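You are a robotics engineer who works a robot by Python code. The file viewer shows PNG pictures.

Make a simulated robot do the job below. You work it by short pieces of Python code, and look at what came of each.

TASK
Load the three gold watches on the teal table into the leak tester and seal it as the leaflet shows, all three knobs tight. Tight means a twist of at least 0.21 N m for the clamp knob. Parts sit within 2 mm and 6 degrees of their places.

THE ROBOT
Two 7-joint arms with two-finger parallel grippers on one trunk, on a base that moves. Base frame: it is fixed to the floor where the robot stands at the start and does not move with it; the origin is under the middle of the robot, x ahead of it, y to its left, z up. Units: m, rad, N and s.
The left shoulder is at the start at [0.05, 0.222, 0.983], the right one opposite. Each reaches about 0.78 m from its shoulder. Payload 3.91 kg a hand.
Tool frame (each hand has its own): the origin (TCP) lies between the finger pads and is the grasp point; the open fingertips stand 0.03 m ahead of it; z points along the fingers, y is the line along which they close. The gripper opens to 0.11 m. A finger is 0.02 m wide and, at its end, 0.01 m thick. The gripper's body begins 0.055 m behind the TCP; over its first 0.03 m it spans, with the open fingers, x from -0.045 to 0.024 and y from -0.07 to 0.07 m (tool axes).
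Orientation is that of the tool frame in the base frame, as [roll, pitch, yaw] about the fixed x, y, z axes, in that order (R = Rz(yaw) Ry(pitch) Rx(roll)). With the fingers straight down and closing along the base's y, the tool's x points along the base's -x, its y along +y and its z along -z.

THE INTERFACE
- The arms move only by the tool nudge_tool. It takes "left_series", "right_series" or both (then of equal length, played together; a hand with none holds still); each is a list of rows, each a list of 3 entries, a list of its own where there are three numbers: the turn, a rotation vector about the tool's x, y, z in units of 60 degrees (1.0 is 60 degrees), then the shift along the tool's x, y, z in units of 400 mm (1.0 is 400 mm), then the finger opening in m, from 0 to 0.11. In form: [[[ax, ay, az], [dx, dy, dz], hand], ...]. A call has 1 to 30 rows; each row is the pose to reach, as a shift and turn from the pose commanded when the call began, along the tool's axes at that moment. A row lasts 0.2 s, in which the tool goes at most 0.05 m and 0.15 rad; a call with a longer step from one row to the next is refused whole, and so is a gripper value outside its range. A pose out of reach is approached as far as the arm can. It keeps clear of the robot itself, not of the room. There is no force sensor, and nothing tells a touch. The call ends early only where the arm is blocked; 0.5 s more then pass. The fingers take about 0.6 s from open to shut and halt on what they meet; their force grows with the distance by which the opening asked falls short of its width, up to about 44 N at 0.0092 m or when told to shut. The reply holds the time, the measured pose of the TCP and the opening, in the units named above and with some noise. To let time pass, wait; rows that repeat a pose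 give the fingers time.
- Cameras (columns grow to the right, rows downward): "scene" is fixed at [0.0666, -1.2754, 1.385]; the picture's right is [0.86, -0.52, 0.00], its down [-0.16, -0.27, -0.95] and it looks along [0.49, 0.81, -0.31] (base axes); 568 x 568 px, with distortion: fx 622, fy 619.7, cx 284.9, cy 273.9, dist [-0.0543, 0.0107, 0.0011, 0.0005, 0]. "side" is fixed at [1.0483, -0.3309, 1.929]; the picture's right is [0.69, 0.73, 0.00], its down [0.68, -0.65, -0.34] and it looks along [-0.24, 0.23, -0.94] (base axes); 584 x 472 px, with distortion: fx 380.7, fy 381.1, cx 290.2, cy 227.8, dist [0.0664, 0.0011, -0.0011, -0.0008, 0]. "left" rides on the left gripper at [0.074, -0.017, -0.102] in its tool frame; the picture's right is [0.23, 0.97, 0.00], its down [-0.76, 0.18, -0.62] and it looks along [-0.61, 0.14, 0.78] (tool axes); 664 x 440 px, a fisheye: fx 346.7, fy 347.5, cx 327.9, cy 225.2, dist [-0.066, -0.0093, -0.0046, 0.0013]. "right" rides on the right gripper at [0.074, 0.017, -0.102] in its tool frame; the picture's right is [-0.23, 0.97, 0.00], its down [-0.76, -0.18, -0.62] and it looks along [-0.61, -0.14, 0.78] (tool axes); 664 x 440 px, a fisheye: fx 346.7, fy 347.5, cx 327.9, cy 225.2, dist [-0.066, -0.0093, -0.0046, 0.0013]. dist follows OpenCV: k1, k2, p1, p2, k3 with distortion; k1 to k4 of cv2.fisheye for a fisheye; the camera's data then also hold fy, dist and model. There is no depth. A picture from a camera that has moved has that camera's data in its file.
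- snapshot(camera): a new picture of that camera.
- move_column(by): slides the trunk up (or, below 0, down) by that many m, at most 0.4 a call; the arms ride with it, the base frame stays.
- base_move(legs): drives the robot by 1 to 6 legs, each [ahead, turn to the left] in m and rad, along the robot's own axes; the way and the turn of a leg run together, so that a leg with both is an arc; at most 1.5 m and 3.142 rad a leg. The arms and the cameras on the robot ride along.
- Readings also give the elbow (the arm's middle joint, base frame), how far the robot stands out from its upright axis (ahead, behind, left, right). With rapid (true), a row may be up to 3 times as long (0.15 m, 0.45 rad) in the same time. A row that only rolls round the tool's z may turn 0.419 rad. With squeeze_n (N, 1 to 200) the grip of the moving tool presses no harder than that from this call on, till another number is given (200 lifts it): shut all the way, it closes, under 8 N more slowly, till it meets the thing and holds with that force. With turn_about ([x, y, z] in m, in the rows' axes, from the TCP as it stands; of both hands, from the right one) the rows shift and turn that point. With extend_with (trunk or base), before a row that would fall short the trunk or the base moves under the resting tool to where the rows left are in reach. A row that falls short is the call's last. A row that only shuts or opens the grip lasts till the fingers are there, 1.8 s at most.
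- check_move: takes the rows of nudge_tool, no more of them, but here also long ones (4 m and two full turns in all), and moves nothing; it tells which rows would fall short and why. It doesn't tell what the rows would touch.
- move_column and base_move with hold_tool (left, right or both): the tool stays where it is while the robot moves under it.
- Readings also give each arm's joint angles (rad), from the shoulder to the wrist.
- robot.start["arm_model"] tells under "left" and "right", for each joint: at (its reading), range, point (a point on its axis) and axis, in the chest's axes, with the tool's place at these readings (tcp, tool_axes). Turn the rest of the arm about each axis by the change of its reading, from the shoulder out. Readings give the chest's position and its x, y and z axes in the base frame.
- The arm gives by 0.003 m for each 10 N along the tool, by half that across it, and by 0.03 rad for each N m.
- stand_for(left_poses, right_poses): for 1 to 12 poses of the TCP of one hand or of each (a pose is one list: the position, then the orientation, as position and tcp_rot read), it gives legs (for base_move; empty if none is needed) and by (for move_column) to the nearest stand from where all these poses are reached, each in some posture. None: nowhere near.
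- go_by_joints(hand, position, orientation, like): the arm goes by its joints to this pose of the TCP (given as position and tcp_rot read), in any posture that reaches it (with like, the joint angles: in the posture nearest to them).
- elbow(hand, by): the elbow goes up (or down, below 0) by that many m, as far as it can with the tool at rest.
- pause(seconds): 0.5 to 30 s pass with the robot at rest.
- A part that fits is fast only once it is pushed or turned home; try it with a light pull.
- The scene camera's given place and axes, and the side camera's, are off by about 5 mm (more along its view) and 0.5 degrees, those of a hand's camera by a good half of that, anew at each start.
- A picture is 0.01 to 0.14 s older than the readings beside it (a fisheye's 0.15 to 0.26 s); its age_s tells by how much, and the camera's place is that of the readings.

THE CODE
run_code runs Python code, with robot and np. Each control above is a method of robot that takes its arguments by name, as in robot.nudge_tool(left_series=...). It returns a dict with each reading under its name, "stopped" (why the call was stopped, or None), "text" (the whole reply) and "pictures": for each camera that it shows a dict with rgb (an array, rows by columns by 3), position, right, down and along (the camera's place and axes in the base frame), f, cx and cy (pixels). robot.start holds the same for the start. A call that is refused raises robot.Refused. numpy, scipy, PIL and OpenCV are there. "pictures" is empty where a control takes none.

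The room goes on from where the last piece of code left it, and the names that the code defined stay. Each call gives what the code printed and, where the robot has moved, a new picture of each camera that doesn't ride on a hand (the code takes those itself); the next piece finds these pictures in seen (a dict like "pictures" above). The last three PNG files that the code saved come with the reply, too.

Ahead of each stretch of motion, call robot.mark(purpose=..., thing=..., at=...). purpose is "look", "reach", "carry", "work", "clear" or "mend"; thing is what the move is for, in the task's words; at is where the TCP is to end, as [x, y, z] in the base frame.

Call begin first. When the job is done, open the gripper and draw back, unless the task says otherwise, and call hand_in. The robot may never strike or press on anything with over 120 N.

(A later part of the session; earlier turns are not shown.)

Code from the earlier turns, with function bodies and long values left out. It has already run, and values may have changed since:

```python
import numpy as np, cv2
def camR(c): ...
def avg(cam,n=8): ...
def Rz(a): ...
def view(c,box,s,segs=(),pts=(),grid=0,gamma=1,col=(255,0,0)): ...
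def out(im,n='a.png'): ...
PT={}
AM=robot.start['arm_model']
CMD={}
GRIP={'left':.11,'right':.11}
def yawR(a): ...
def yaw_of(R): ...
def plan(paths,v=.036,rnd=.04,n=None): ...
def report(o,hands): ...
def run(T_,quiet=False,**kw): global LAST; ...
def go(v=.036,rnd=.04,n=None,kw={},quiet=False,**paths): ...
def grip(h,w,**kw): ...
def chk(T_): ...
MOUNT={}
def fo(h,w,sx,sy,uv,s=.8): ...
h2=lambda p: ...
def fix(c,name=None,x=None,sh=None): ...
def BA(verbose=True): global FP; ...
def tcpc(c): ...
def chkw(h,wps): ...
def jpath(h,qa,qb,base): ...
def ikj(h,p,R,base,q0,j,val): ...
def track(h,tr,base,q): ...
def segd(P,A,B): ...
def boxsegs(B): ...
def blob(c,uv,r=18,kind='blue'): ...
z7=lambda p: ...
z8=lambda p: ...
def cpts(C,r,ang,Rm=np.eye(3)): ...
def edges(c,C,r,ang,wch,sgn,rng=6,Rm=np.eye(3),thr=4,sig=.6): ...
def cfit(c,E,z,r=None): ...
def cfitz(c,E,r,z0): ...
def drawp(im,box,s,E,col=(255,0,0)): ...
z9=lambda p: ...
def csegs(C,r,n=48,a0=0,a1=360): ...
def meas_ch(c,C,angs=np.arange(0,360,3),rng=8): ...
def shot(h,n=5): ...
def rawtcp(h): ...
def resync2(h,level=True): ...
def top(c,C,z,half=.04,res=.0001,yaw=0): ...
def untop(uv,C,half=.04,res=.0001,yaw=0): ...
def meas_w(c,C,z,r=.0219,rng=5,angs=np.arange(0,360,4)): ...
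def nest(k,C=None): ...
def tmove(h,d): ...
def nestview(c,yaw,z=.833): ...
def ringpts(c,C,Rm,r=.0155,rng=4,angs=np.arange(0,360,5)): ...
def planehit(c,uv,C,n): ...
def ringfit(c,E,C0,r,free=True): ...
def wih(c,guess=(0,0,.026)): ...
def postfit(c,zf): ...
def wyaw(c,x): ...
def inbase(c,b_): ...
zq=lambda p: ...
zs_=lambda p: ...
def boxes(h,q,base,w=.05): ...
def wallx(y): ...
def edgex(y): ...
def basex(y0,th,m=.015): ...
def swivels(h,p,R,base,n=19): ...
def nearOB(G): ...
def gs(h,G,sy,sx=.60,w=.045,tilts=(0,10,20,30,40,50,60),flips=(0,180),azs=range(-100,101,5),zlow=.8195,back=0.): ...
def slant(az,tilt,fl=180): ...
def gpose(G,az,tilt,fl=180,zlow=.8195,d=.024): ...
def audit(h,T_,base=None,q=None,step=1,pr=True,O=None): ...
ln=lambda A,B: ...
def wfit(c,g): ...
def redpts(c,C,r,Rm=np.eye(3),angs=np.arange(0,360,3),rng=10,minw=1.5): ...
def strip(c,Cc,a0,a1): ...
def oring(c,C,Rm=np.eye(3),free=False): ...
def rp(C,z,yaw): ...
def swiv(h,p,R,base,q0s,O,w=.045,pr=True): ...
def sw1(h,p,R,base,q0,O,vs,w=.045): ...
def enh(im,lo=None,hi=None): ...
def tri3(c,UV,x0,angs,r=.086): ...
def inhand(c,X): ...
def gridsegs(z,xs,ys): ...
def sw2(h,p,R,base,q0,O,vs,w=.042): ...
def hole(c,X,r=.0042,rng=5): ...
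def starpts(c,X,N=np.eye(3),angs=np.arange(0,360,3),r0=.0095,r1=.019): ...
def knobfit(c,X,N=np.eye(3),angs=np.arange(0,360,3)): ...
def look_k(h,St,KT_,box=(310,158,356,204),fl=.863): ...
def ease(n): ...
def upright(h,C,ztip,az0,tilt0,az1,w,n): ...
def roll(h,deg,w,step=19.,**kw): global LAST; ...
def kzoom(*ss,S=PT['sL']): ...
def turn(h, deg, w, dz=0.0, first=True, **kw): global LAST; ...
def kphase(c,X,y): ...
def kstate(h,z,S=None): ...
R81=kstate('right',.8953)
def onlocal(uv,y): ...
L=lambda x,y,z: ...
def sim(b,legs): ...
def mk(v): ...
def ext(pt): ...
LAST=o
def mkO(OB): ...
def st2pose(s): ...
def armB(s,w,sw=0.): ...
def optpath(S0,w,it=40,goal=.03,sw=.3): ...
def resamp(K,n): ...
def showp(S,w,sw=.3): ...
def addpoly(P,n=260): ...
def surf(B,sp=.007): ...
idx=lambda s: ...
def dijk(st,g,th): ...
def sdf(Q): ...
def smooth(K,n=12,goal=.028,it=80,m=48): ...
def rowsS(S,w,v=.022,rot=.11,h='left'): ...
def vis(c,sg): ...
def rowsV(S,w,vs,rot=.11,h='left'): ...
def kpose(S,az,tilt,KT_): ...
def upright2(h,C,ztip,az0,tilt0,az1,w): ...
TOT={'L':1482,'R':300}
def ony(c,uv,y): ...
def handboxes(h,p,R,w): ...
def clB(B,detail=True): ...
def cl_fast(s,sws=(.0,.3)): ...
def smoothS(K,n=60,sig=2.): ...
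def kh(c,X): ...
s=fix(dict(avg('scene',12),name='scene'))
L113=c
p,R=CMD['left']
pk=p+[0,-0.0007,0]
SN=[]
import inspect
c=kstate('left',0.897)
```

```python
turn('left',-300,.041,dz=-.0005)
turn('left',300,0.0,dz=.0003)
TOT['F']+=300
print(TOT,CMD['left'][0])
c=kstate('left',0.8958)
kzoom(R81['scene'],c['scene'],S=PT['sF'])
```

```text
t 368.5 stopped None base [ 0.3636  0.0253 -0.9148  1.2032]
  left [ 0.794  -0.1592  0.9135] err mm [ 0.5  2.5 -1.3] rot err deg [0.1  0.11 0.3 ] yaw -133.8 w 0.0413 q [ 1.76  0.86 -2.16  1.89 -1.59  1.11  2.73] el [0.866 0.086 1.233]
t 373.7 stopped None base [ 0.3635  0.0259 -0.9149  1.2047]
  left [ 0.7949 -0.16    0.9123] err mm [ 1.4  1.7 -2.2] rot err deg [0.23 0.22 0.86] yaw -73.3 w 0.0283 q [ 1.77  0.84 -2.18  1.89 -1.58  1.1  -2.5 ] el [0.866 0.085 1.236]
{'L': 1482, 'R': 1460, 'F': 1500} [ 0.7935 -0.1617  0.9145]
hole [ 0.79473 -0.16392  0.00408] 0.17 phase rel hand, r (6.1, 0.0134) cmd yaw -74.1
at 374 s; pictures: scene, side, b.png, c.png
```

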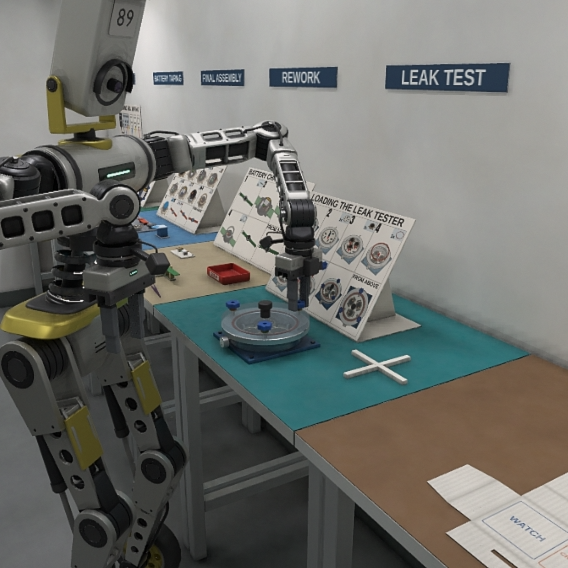

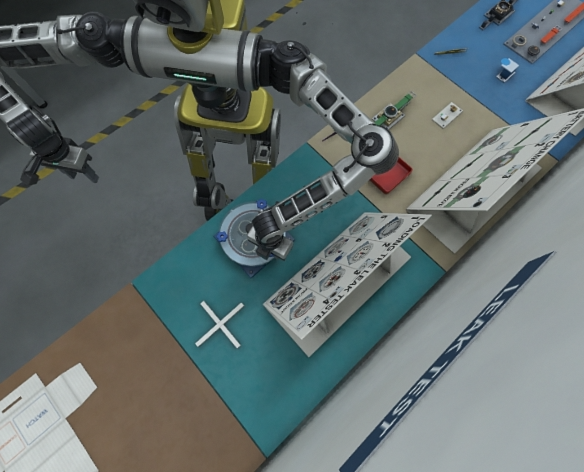

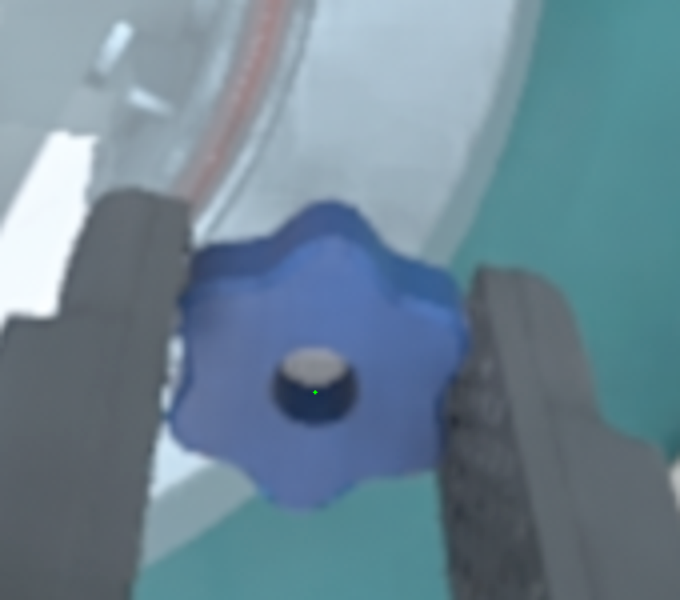

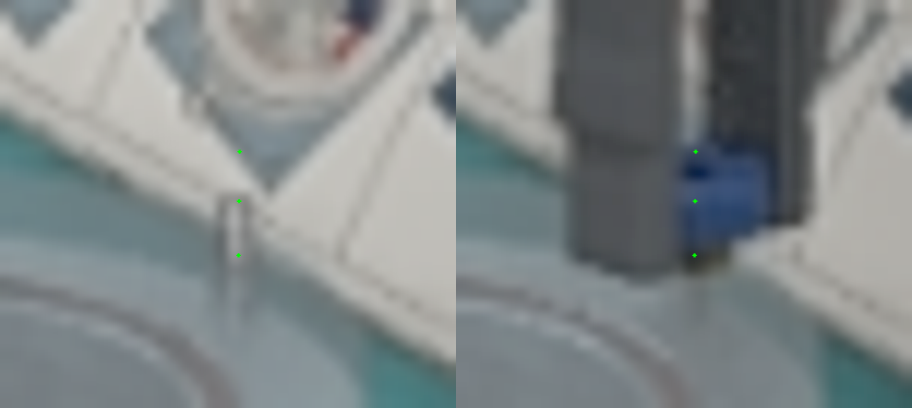

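```python
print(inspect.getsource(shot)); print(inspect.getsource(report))
from scipy.spatial.transform import Rotation as Rot
def meas(h,n=30):
    Y=[];W=[];P=[];Q=[]
    for i in range(n):
        o=robot.snapshot(camera=h)
        R=Rot.from_euler('xyz',o[h+'_tcp_rot']).as_matrix()
        Y.append(np.degrees(Rot.from_matrix(R@CMD[h][1].T).as_rotvec())); W.append(o[h+'_gripper_width']); P.append(o[h+'_position']); Q.append(o[h+'_joint angles'])
    Y=np.array(Y)
    print('t',o['t'],'rot err',Y.mean(0).round(3),'sd',Y.std(0).round(3),'w %.5f sd %.5f'%(np.mean(W),np.std(W)),'p err',((np.mean(P,0)-CMD[h][0])*1e3).round(2),'q',np.mean(Q,0).round(4),np.std(Q,0).round(4))
    return Y.mean(0),np.mean(W)
meas('left')
s=fix(dict(avg('scene',14),name='scene'))
out(view(s,(270,180,430,345),6),'a.png')
```

```text
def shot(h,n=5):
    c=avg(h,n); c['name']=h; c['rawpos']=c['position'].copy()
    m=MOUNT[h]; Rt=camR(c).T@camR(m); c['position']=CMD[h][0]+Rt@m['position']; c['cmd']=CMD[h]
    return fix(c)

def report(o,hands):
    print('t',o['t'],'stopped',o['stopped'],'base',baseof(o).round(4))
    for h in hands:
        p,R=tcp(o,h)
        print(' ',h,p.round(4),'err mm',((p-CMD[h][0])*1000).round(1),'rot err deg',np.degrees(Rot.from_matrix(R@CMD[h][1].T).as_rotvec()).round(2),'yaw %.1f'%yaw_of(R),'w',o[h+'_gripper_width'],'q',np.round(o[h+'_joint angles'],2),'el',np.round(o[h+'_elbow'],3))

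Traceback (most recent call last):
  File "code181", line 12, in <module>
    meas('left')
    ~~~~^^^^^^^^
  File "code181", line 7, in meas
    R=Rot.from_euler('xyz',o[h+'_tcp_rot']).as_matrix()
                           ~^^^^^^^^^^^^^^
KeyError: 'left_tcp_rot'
at 374 s; pictures: none, as the robot has not moved
```

```python
o=robot.snapshot(camera='left'); print(o.keys()); print(o['text']); print({k:v for k,v in o['pictures']['left'].items() if k!='rgb'})
s=fix(dict(avg('scene',14),name='scene'))
out(view(s,(270,180,430,345),6),'a.png')
```

```text
dict_keys(['stopped', 'text', 'taken', 'pictures'])
taken
{'position': array([ 0.7585, -0.0947,  1.0156]), 'right': array([ 0.8672,  0.4978, -0.0022]), 'down': array([ 0.3927, -0.6814,  0.6177]), 'along': array([ 0.306 , -0.5365, -0.7864]), 'f': 346.7, 'cx': 327.9, 'cy': 225.2, 'fy': 347.5, 'dist': array([-0.066 , -0.0093, -0.0046,  0.0013]), 'model': 'fisheye', 'age_s': 0.243}
at 374 s; pictures: a.png
```

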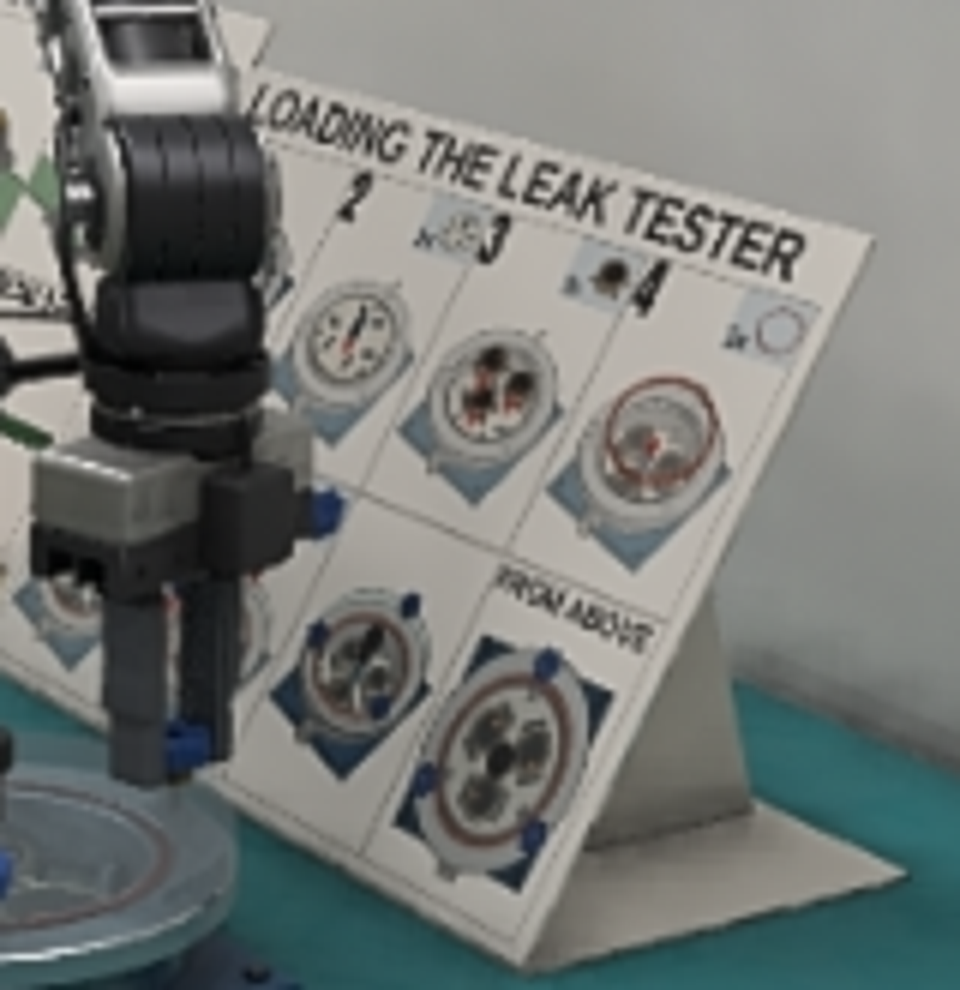

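```python
def meas(h,n=30):
    Y=[]
    for i in range(n):
        c=robot.snapshot(camera=h)['pictures'][h]
        R=camR(c).T@camR(MOUNT[h])
        Y.append(np.degrees(Rot.from_matrix(R@CMD[h][1].T).as_rotvec()))
    Y=np.array(Y); print('rot err',Y.mean(0).round(3),'sd',Y.std(0).round(3)); return Y.mean(0)
meas('left')
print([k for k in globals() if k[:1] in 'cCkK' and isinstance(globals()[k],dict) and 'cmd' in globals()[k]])
```

```text
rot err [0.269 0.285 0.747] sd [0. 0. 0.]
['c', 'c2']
at 374 s; pictures: none, as the robot has not moved
```

```python
def twist(h,deg,n=None,squeeze_n=None,first=False):
    # slow pure roll with the fingers shut
    global LAST
    n=n or max(2,int(np.ceil(abs(deg)/8.)))
    A=np.linspace(0,deg,n+1)[1:]
    rows=([[[0,0,0],[0,0,0],0.]] if first else [])+[[[0,0,float(a/60)],[0,0,0],0.] for a in A]
    kw={} if squeeze_n is None else dict(squeeze_n=squeeze_n)
    o=robot.nudge_tool(**{h+'_series':rows},**kw); LAST=o
    if o['stopped']: print('STOPPED',o['text']); resync2(h); return o
    p,R=CMD[h]; CMD[h]=(p,R@Rz(deg)); GRIP[h]=0.; report(o,[h]); return o
twist('left',9,n=3,squeeze_n=17)
meas('left',1)
c=kstate('left',0.8958)
a=view(R81['scene'],(205,290,335,370),7); b=view(c['scene'],(205,290,335,370),7)
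out(np.vstack([np.array(a),np.array(b)]),'a.png')
```

```text
t 374.8 stopped None base [ 0.3634  0.026  -0.9149  1.2048]
  left [ 0.7949 -0.1602  0.9124] err mm [ 1.4  1.5 -2.1] rot err deg [0.4  0.02 0.7 ] yaw -82.4 w 0.0297 q [ 1.77  0.84 -2.17  1.89 -1.58  1.1  -2.66] el [0.866 0.084 1.235]
rot err [ 0.243 -0.014  0.441] sd [0. 0. 0.]
hole [ 0.79415 -0.16335  0.00437] 0.07 phase rel hand, r (15.1, 0.01377) cmd yaw -83.1
at 375 s; pictures: scene, side, b.png, a.png
```

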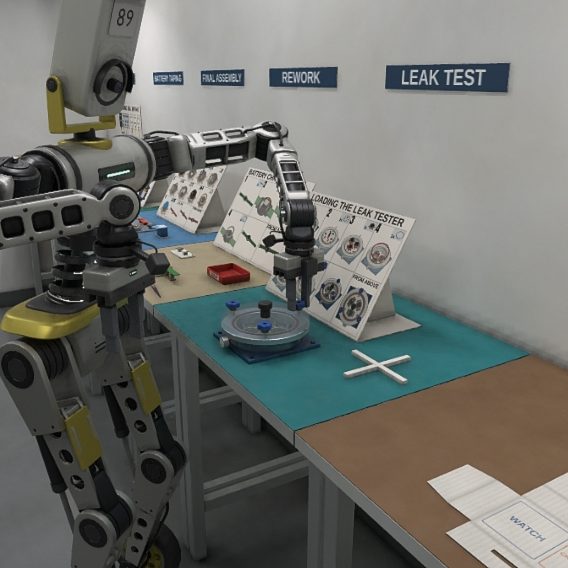

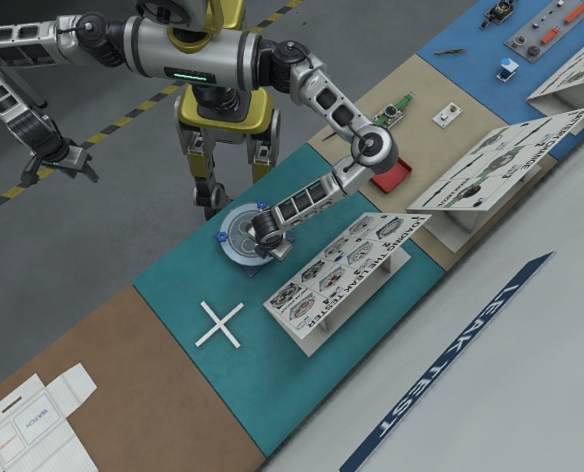

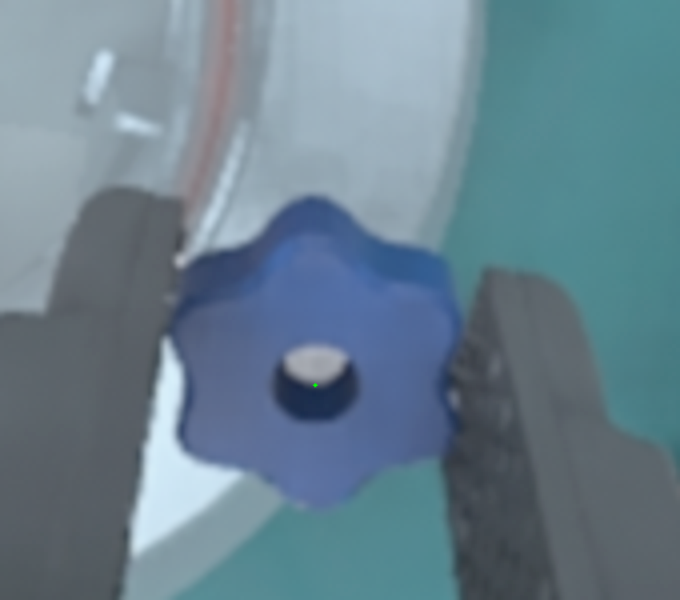

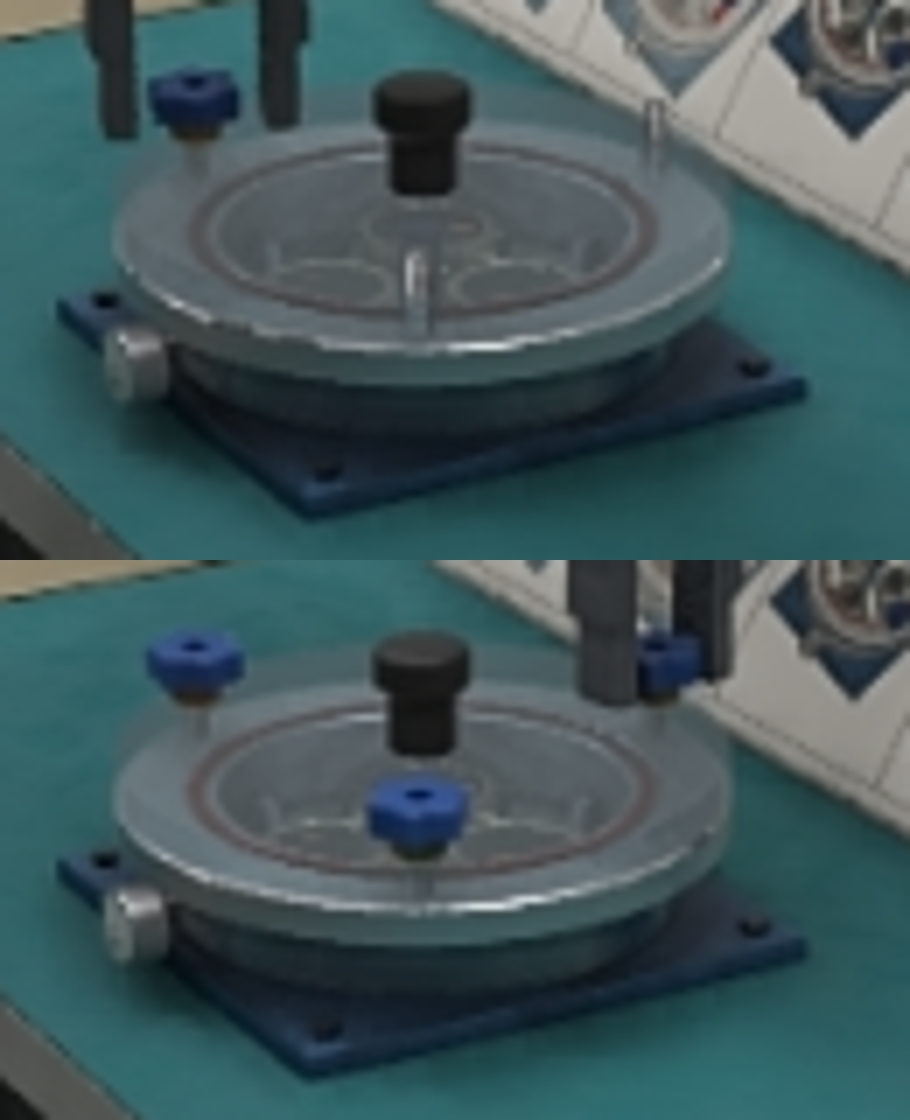

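```python
def roll_open(h,deg,w):
    global LAST
    n=max(1,int(np.ceil(abs(deg)/20.)))
    A=np.linspace(0,deg,n+1)[1:]
    rows=[[[0,0,0],[0,0,0],float(w)]]+[[[0,0,float(a/60)],[0,0,0],float(w)] for a in A]
    o=robot.nudge_tool(**{h+'_series':rows}); LAST=o
    if o['stopped']: print('STOPPED',o['text']); resync2(h); return o
    p,R=CMD[h]; CMD[h]=(p,R@Rz(deg)); GRIP[h]=w; report(o,[h]); return o
roll_open('left',-15,.037); meas('left',1)
grip('left',0.,squeeze_n=24); meas('left',1)
c=kstate('left',0.8958)
twist('left',6,n=3); meas('left',1)
c=kstate('left',0.8958)
```

```text
t 376.1 stopped None base [ 0.3642  0.0258 -0.9147  1.2027]
  left [ 0.7948 -0.1597  0.9115] err mm [ 1.3  2.  -3. ] rot err deg [0.25 0.14 0.13] yaw -68.0 w 0.0369 q [ 1.78  0.84 -2.19  1.89 -1.57  1.09 -2.4 ] el [0.865 0.084 1.234]
rot err [0.303 0.093 0.095] sd [0. 0. 0.]
t 377.0 stopped None base [ 0.3642  0.0258 -0.9148  1.2027]
  left [ 0.7953 -0.1596  0.9115] err mm [ 1.8  2.1 -3. ] rot err deg [0.25 0.14 0.25] yaw -67.9 w 0.0267 q [ 1.78  0.84 -2.19  1.89 -1.57  1.09 -2.4 ] el [0.865 0.084 1.234]
rot err [0.311 0.076 0.132] sd [0. 0. 0.]
hole [ 0.79506 -0.16392  0.00415] 0.13 phase rel hand, r (-0.0, 0.01339) cmd yaw -68.1
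t 377.9 stopped None base [ 0.3643  0.026  -0.9147  1.2027]
  left [ 0.7953 -0.1597  0.9115] err mm [ 1.8  2.  -3. ] rot err deg [ 0.48 -0.01  1.38] yaw -72.7 w 0.0267 q [ 1.78  0.84 -2.19  1.89 -1.57  1.1  -2.49] el [0.866 0.084 1.235]
rot err [0.343 0.078 1.135] sd [0. 0. 0.]
hole [ 0.79484 -0.16406  0.00409] 0.16 phase rel hand, r (0.2, 0.01341) cmd yaw -74.1
at 378 s; pictures: scene, side, b.png
```

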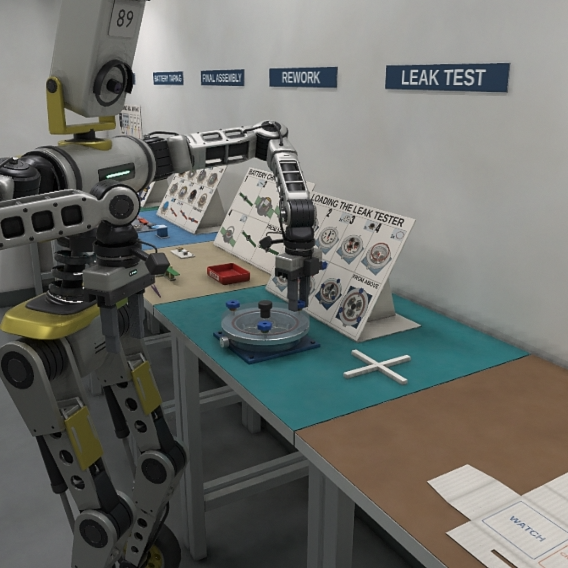

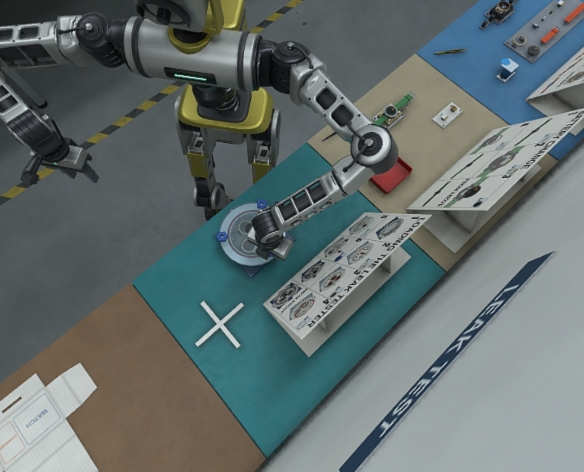

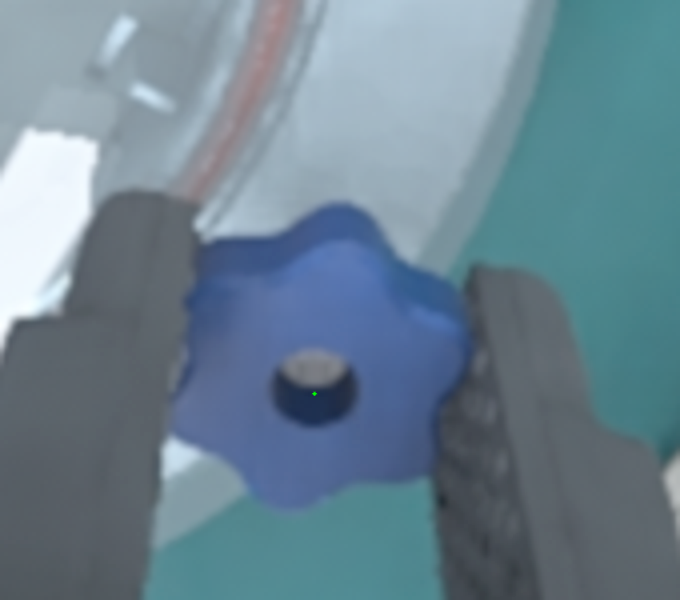

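```python
TOT['F']=1499
p,R=CMD['left']
y0=yaw_of(R)
path=[(np.array([p[0],p[1],.925]),yawR(y0),.043),(np.array([p[0]-.004,p[1]-.002,.957]),yawR(y0+8),.045),(np.array([.667,-.232,.957]),yawR(-14),.045),(np.array([.663,-.234,.935]),yawR(-10),.045)]
T_=plan({'left':path},.03,.02,None)
print(len(T_['left'])); audit('left',T_,step=2); print(chk(T_))
for pp,RR,w in T_['left']: print(pp.round(4),round(yaw_of(RR),1),round(w,3),'d lid knob %.3f'%np.hypot(pp[0]-.709,pp[1]+.159))
```

```text
15
0 [ 0.793 -0.162  0.925] (0.0825, 'tip', 'leaf') q [ 1.81  0.85 -2.18  1.91 -1.56  1.12 -2.5 ] e 0.0000
2 [ 0.787 -0.165  0.957] (0.1036, 'tip', 'leaf') q [ 1.87  0.85 -2.15  1.94 -1.5   1.18 -2.34] e 0.0000
4 [ 0.763 -0.178  0.957] (0.1249, 'tip', 'leaf') q [ 1.87  0.78 -2.13  1.95 -1.5   1.17 -2.09] e 0.0000
6 [ 0.74  -0.191  0.957] (0.1472, 'tip', 'leaf') q [ 1.86  0.7  -2.12  1.96 -1.49  1.16 -1.84] e 0.0000
8 [ 0.716 -0.205  0.957] (0.16, 'tip', 'table') q [ 1.85  0.62 -2.1   1.95 -1.48  1.15 -1.59] e 0.0000
10 [ 0.693 -0.218  0.957] (0.16, 'tip', 'table') q [ 1.84  0.54 -2.08  1.94 -1.47  1.15 -1.35] e 0.0000
12 [ 0.67  -0.231  0.956] (0.1591, 'tip', 'table') q [ 1.83  0.46 -2.07  1.91 -1.46  1.14 -1.12] e 0.0000
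14 [ 0.663 -0.234  0.935] (0.138, 'tip', 'table') q [ 1.79  0.42 -2.09  1.89 -1.5   1.1  -1.  ] e 0.0000
worst (0.0825, 'tip', 'leaf', 0)
every row is in reach
None
[ 0.7932 -0.1619  0.925 ] -73.5 0.043 d lid knob 0.084
[ 0.7914 -0.1627  0.9418] -69.9 0.044 d lid knob 0.082
[ 0.7865 -0.1654  0.9565] -64.9 0.045 d lid knob 0.078
[ 0.775  -0.1718  0.957 ] -59.9 0.045 d lid knob 0.067
[ 0.7632 -0.1783  0.957 ] -54.9 0.045 d lid knob 0.058
[ 0.7515 -0.1849  0.957 ] -50.0 0.045 d lid knob 0.050
[ 0.7398 -0.1914  0.957 ] -45.0 0.045 d lid knob 0.045
[ 0.728 -0.198  0.957] -40.0 0.045 d lid knob 0.043
[ 0.7163 -0.2045  0.957 ] -35.0 0.045 d lid knob 0.046
[ 0.7046 -0.2111  0.957 ] -30.0 0.045 d lid knob 0.052
[ 0.6928 -0.2176  0.957 ] -25.0 0.045 d lid knob 0.061
[ 0.6811 -0.2242  0.957 ] -20.0 0.045 d lid knob 0.071
[ 0.6695 -0.2306  0.9561] -15.0 0.045 d lid knob 0.082
[ 0.6647 -0.2332  0.9441] -11.7 0.045 d lid knob 0.086
[ 0.663 -0.234  0.935] -10.0 0.045 d lid knob 0.088
at 378 s; pictures: scene, side
```

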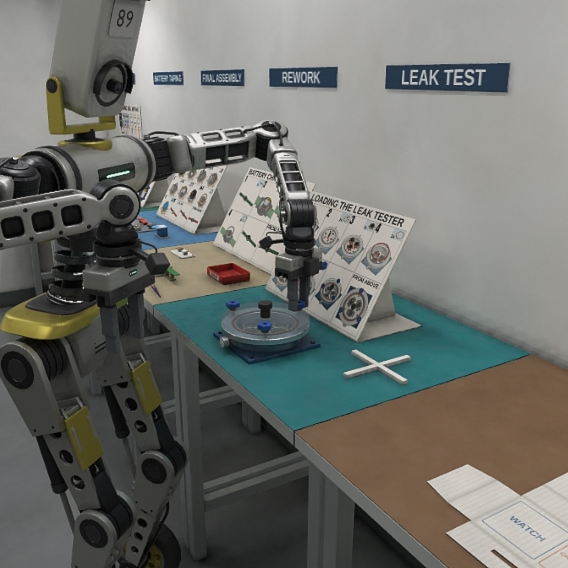

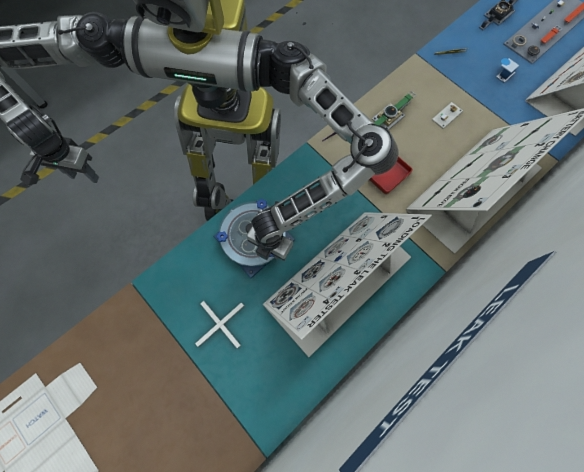

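```python
robot.mark(purpose='reach',thing='clamp knob',at=[0.663,-0.234,0.9155])
T_['left']=[(p,R,.043)]+T_['left']
run(T_); meas('left',1)
c=shot('left',8)
(x,res,n),E=hole(c,(0.663,-0.234,0.896),rng=8); X=np.r_[x[:2],.896]
print(x,res,n,kphase(c,X,yaw_of(CMD['left'][1])))
out(view(c,(230,100,430,280),4,pts=[X,np.array([.663,-.234,.896])],gamma=.7),'b.png')
```

```text
t 381.7 stopped None base [ 0.3642  0.0257 -0.9147  1.2031]
  left [ 0.6656 -0.2338  0.9338] err mm [ 2.6  0.2 -1.2] rot err deg [0.34 0.06 0.11] yaw -9.9 w 0.0451 q [ 1.78  0.43 -2.09  1.88 -1.5   1.11 -1.01] el [ 0.822 -0.027  1.251]
rot err [ 0.51  -0.011 -0.12 ] sd [0. 0. 0.]
[ 0.66187079 -0.23384743  0.00420261] 0.03 36 (1.5, 0.01328)
at 382 s; pictures: scene, side, b.png
```

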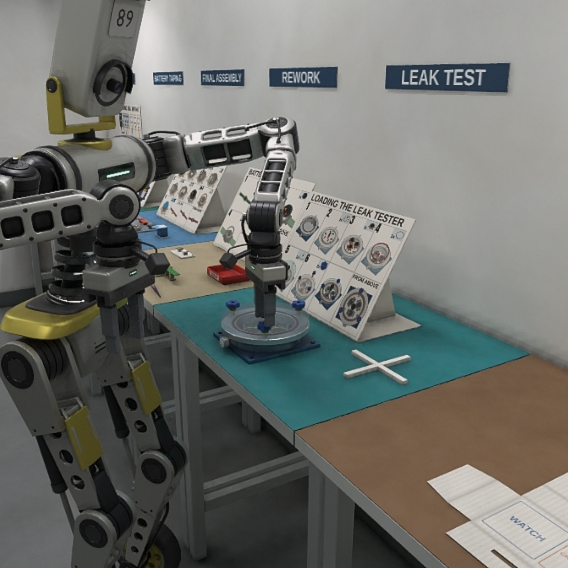

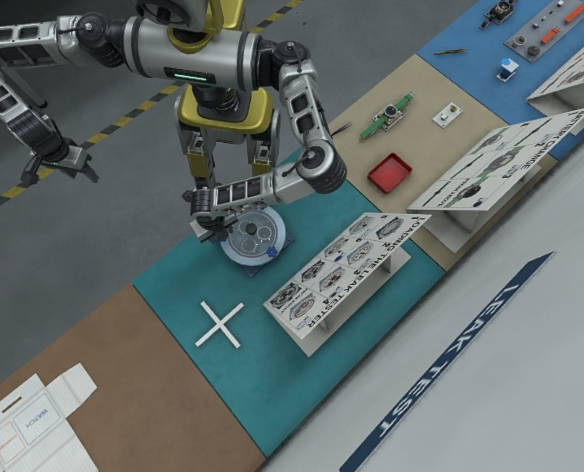

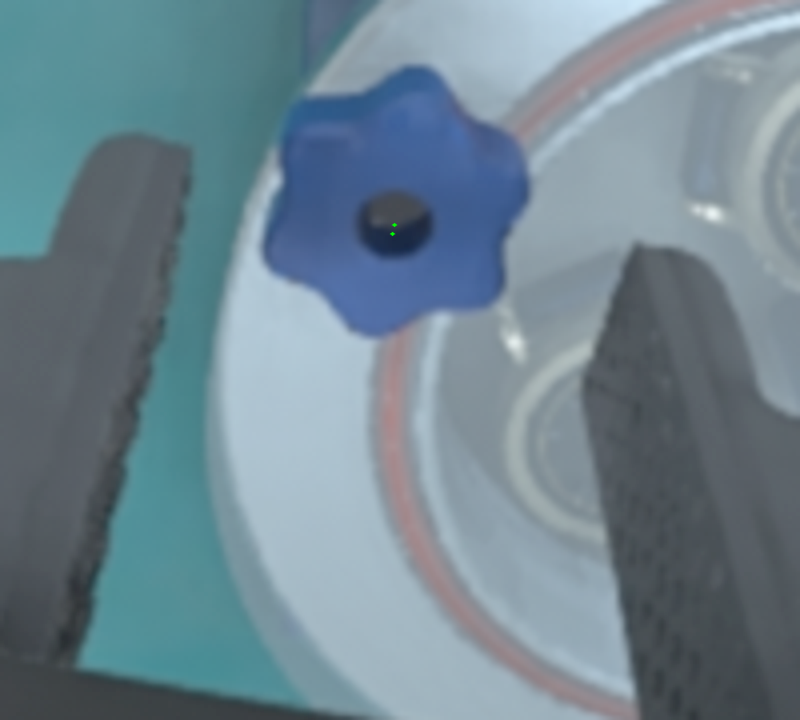

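```python
go(left=[(np.array([.6622,-.2339,.9152]),yawR(-8.5),.04)],n=3); meas('left',1)
robot.mark(purpose='work',thing='clamp knob',at=[0.6622,-0.2339,0.9152])
grip('left',0.,squeeze_n=18); meas('left',1)
twist('left',16,n=4); meas('left',1)
c=kstate('left',0.8958)
```

```text
t 382.8 stopped None base [ 0.3642  0.0258 -0.9147  1.2031]
  left [ 0.664  -0.2338  0.9152] err mm [1.8 0.1 0. ] rot err deg [ 0.41  0.17 -0.07] yaw -8.6 w 0.0399 q [ 1.74  0.41 -2.11  1.86 -1.54  1.08 -0.98] el [ 0.823 -0.036  1.242]
rot err [ 0.373  0.105 -0.203] sd [0. 0. 0.]
t 383.7 stopped None base [ 0.364   0.0259 -0.9149  1.2031]
  left [ 0.6631 -0.2332  0.9151] err mm [ 0.9  0.7 -0.1] rot err deg [0.28 0.48 0.16] yaw -8.3 w 0.027 q [ 1.74  0.42 -2.11  1.87 -1.54  1.08 -0.98] el [ 0.822 -0.032  1.238]
rot err [0.273 0.336 0.05 ] sd [0. 0. 0.]
t 385.1 stopped None base [ 0.3643  0.026  -0.9147  1.2031]
  left [ 0.6629 -0.233   0.915 ] err mm [ 0.7  0.9 -0.2] rot err deg [0.46 0.24 0.86] yaw -23.6 w 0.027 q [ 1.73  0.42 -2.1   1.86 -1.55  1.09 -1.24] el [ 0.823 -0.032  1.242]
rot err [0.361 0.362 0.787] sd [0. 0. 0.]
hole [ 0.66372 -0.23421  0.00432] 0.06 phase rel hand, r (0.8, 0.01345) cmd yaw -24.5
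at 385 s; pictures: scene, side, b.png
```

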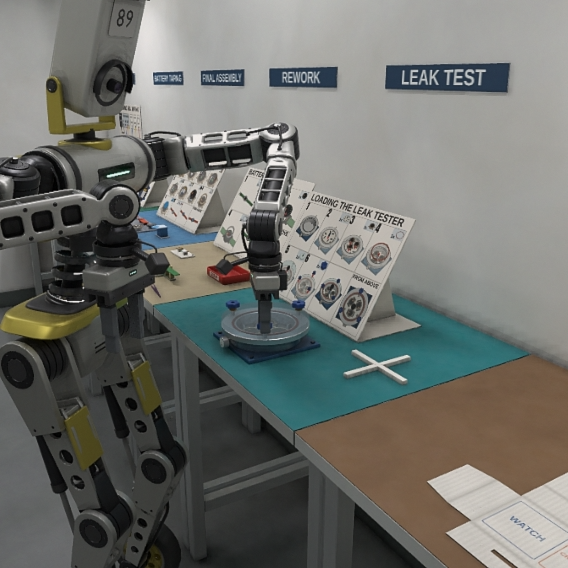

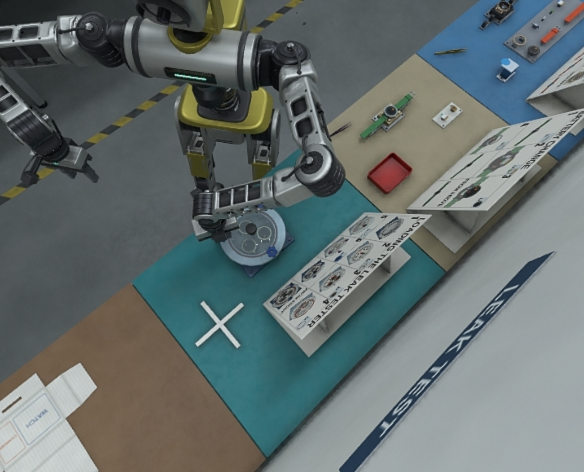

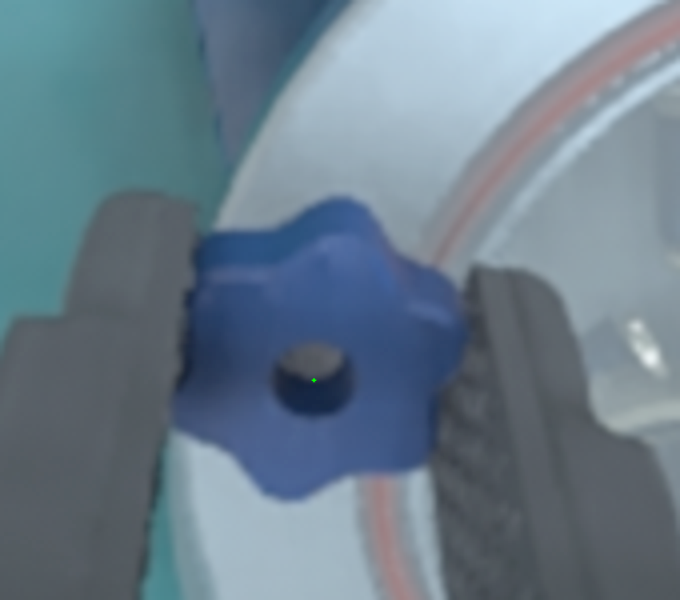

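```python
twist('left',7,n=3); meas('left',1)
c=kstate('left',0.8958)
```

```text
t 386.0 stopped None base [ 0.364   0.0271 -0.9147  1.2071]
  left [ 0.663  -0.2329  0.9149] err mm [ 0.8  1.  -0.3] rot err deg [0.36 0.32 0.75] yaw -30.7 w 0.027 q [ 1.73  0.42 -2.11  1.86 -1.55  1.08 -1.36] el [ 0.821 -0.035  1.242]
rot err [0.368 0.248 0.702] sd [0. 0. 0.]
hole [ 0.66374 -0.23443  0.0043 ] 0.05 phase rel hand, r (1.6, 0.01342) cmd yaw -31.5
at 386 s; pictures: scene, side, b.png
```

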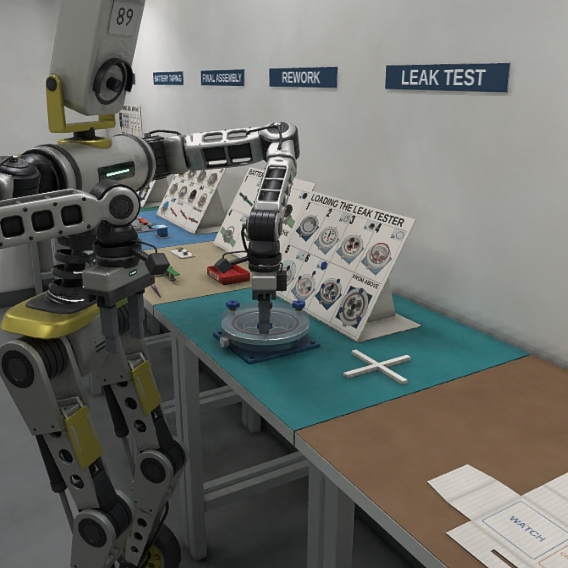

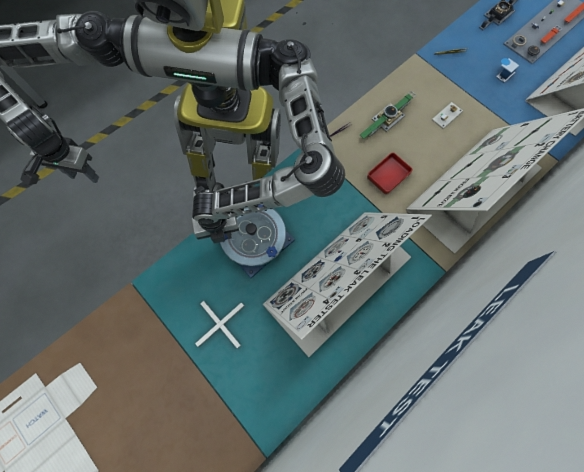

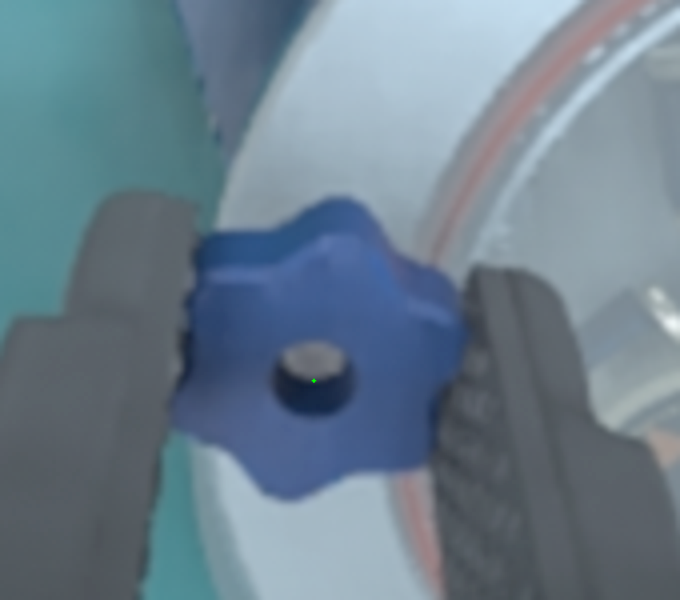

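```python
twist('left',14,n=4); meas('left',1)
c=kstate('left',0.8958)
```

```text
t 387.3 stopped None base [ 0.3641  0.027  -0.9147  1.2071]
  left [ 0.6632 -0.2329  0.9148] err mm [ 1.   1.  -0.4] rot err deg [0.55 0.1  0.95] yaw -44.6 w 0.0279 q [ 1.72  0.42 -2.1   1.86 -1.55  1.09 -1.61] el [ 0.823 -0.032  1.238]
rot err [0.578 0.172 0.802] sd [0. 0. 0.]
hole [ 0.66381 -0.23482  0.00409] 0.14 phase rel hand, r (4.4, 0.01313) cmd yaw -45.5
at 387 s; pictures: scene, side, b.png
```

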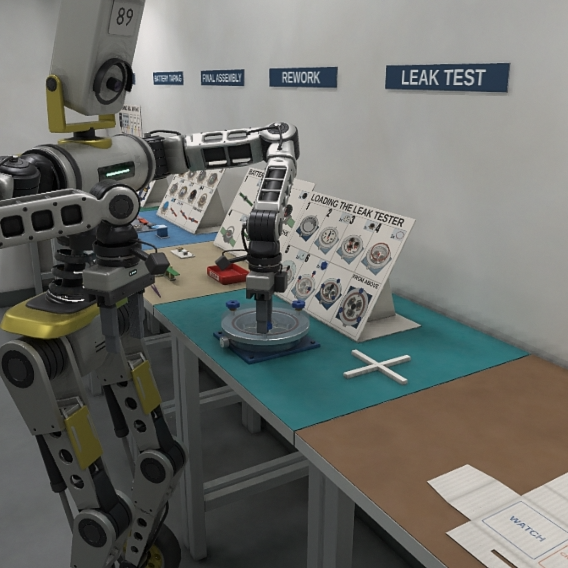

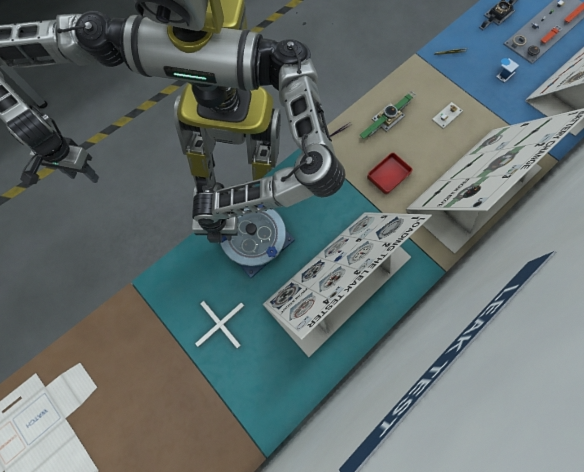

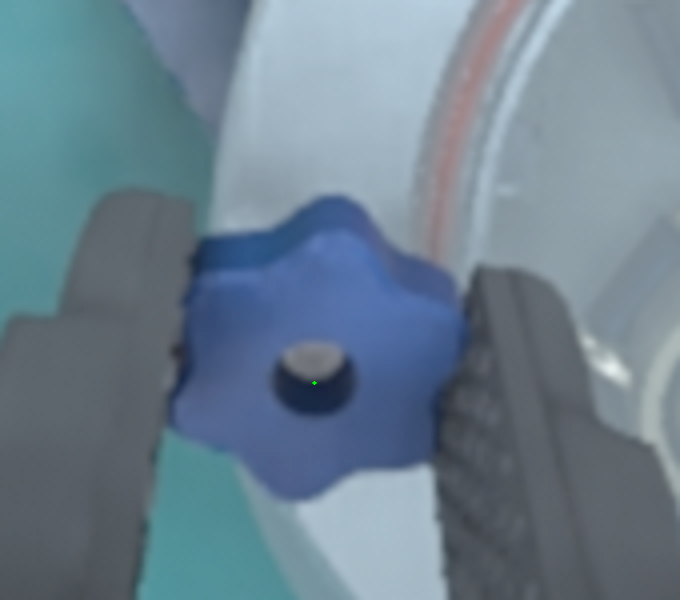

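```python
TOT['R']=1493
p,R=CMD['left']; y0=yaw_of(R)
path=[(np.array([p[0],p[1],.927]),yawR(y0),.043),(np.array([p[0]-.001,p[1]+.01,.953]),yawR(y0+1),.045),(np.array([.662,-.115,.953]),yawR(-39),.045),(np.array([.6655,-.0838,.936]),yawR(-38),.045)]
T_=plan({'left':path},.03,.02,None)
T_['left']=[(p,R,.043)]+T_['left']
print(len(T_['left'])); audit('left',T_,step=1); print(chk(T_))
for pp,RR,w in T_['left']: print(pp.round(4),round(yaw_of(RR),1),round(w,3),'d lid knob %.3f'%np.hypot(pp[0]-.709,pp[1]+.159))
T2={'left':T_['left']+[(np.array([.6655,-.0838,.915]),yawR(-38),.04)]+[(np.array([.6655,-.0838,.915]),yawR(-38-8*i),.04) for i in range(1,10)]}
print(chk(T2)); print(AM['left']['range'])
```

```text
10
0 [ 0.662 -0.234  0.915] (0.1182, 'tip', 'table') q [ 1.73  0.41 -2.1   1.86 -1.56  1.08 -1.61] e 0.0000
1 [ 0.662 -0.233  0.925] (0.1283, 'tip', 'table') q [ 1.75  0.42 -2.09  1.88 -1.54  1.1  -1.61] e 0.0000
2 [ 0.662 -0.227  0.944] (0.1473, 'tip', 'table') q [ 1.79  0.45 -2.07  1.92 -1.51  1.13 -1.6 ] e 0.0000
3 [ 0.661 -0.207  0.953] (0.156, 'tip', 'table') q [ 1.82  0.5  -2.08  2.01 -1.52  1.13 -1.55] e 0.0000
4 [ 0.662 -0.182  0.953] (0.156, 'tip', 'table') q [ 1.84  0.56 -2.1   2.11 -1.56  1.13 -1.48] e 0.0000
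5 [ 0.662 -0.156  0.953] (0.156, 'tip', 'table') q [ 1.86  0.62 -2.13  2.2  -1.61  1.12 -1.42] e 0.0000
6 [ 0.662 -0.13   0.953] (0.156, 'tip', 'table') q [ 1.88  0.69 -2.16  2.3  -1.65  1.13 -1.37] e 0.0000
7 [ 0.663 -0.106  0.948] (0.1511, 'tip', 'table') q [ 1.88  0.76 -2.2   2.37 -1.71  1.13 -1.32] e 0.0000
8 [ 0.665 -0.091  0.94 ] (0.1431, 'tip', 'table') q [ 1.87  0.8  -2.23  2.41 -1.77  1.12 -1.3 ] e 0.0000
9 [ 0.666 -0.084  0.936] (0.139, 'tip', 'table') q [ 1.86  0.82 -2.25  2.43 -1.81  1.12 -1.29] e 0.0000
worst (0.1182, 'tip', 'table', 0)
every row is in reach
None
[ 0.6622 -0.2339  0.9152] -45.5 0.043 d lid knob 0.088
[ 0.6621 -0.2331  0.9253] -45.4 0.037 d lid knob 0.088
[ 0.6615 -0.2269  0.9443] -44.8 0.044 d lid knob 0.083
[ 0.6613 -0.2073  0.953 ] -43.7 0.045 d lid knob 0.068
[ 0.6615 -0.1817  0.953 ] -42.4 0.045 d lid knob 0.053
[ 0.6617 -0.1561  0.953 ] -41.1 0.045 d lid knob 0.047
[ 0.6619 -0.1305  0.953 ] -39.8 0.045 d lid knob 0.055
[ 0.663  -0.1062  0.9481] -38.7 0.045 d lid knob 0.070
[ 0.6647 -0.0913  0.9401] -38.2 0.045 d lid knob 0.081
[ 0.6655 -0.0838  0.936 ] -38.0 0.045 d lid knob 0.087
every row is in reach
None
[[-1.15192  2.96706]
 [-0.40143  2.56563]
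 [-2.56563  2.56563]
 [ 0.03491  2.51327]
 [-2.86234  2.86234]
 [-2.00713  2.00713]
 [-3.00197  3.00197]]
at 387 s; pictures: scene, side
```

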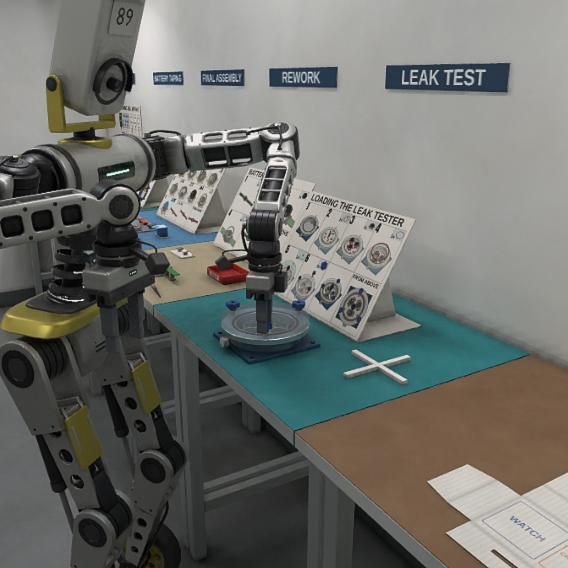

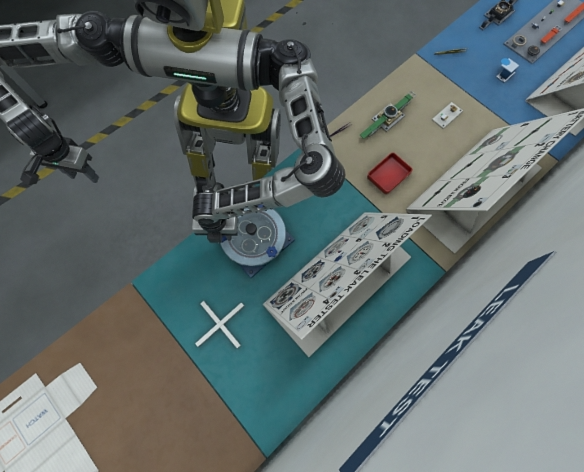

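```python
T_['left']=[(a,b,.045) for a,b,w in T_['left']]
robot.mark(purpose='reach',thing='clamp knob',at=[0.6655,-0.0838,0.915])
run(T_); meas('left',1)
c=shot('left',8)
(x,res,n),E=hole(c,(0.6655,-0.0838,0.896),rng=8); X=np.r_[x[:2],.896]
print(x,res,n,kphase(c,X,yaw_of(CMD['left'][1])))
out(view(c,(230,100,430,280),4,pts=[X,np.array([.6655,-.0838,.896])],gamma=.7),'b.png')
```

```text
t 389.9 stopped None base [ 0.364   0.0266 -0.9149  1.2075]
  left [ 0.6652 -0.084   0.9356] err mm [-0.3 -0.2 -0.4] rot err deg [0.36 0.22 0.09] yaw -37.9 w 0.045 q [ 1.82  0.84 -2.21  2.43 -1.8   1.15 -1.31] el [0.866 0.088 1.248]
rot err [0.352 0.096 0.01 ] sd [0. 0. 0.]
[ 0.66668947 -0.08103659  0.00409934] 0.06 36 (-0.5, 0.01318)
at 390 s; pictures: scene, side, b.png
```

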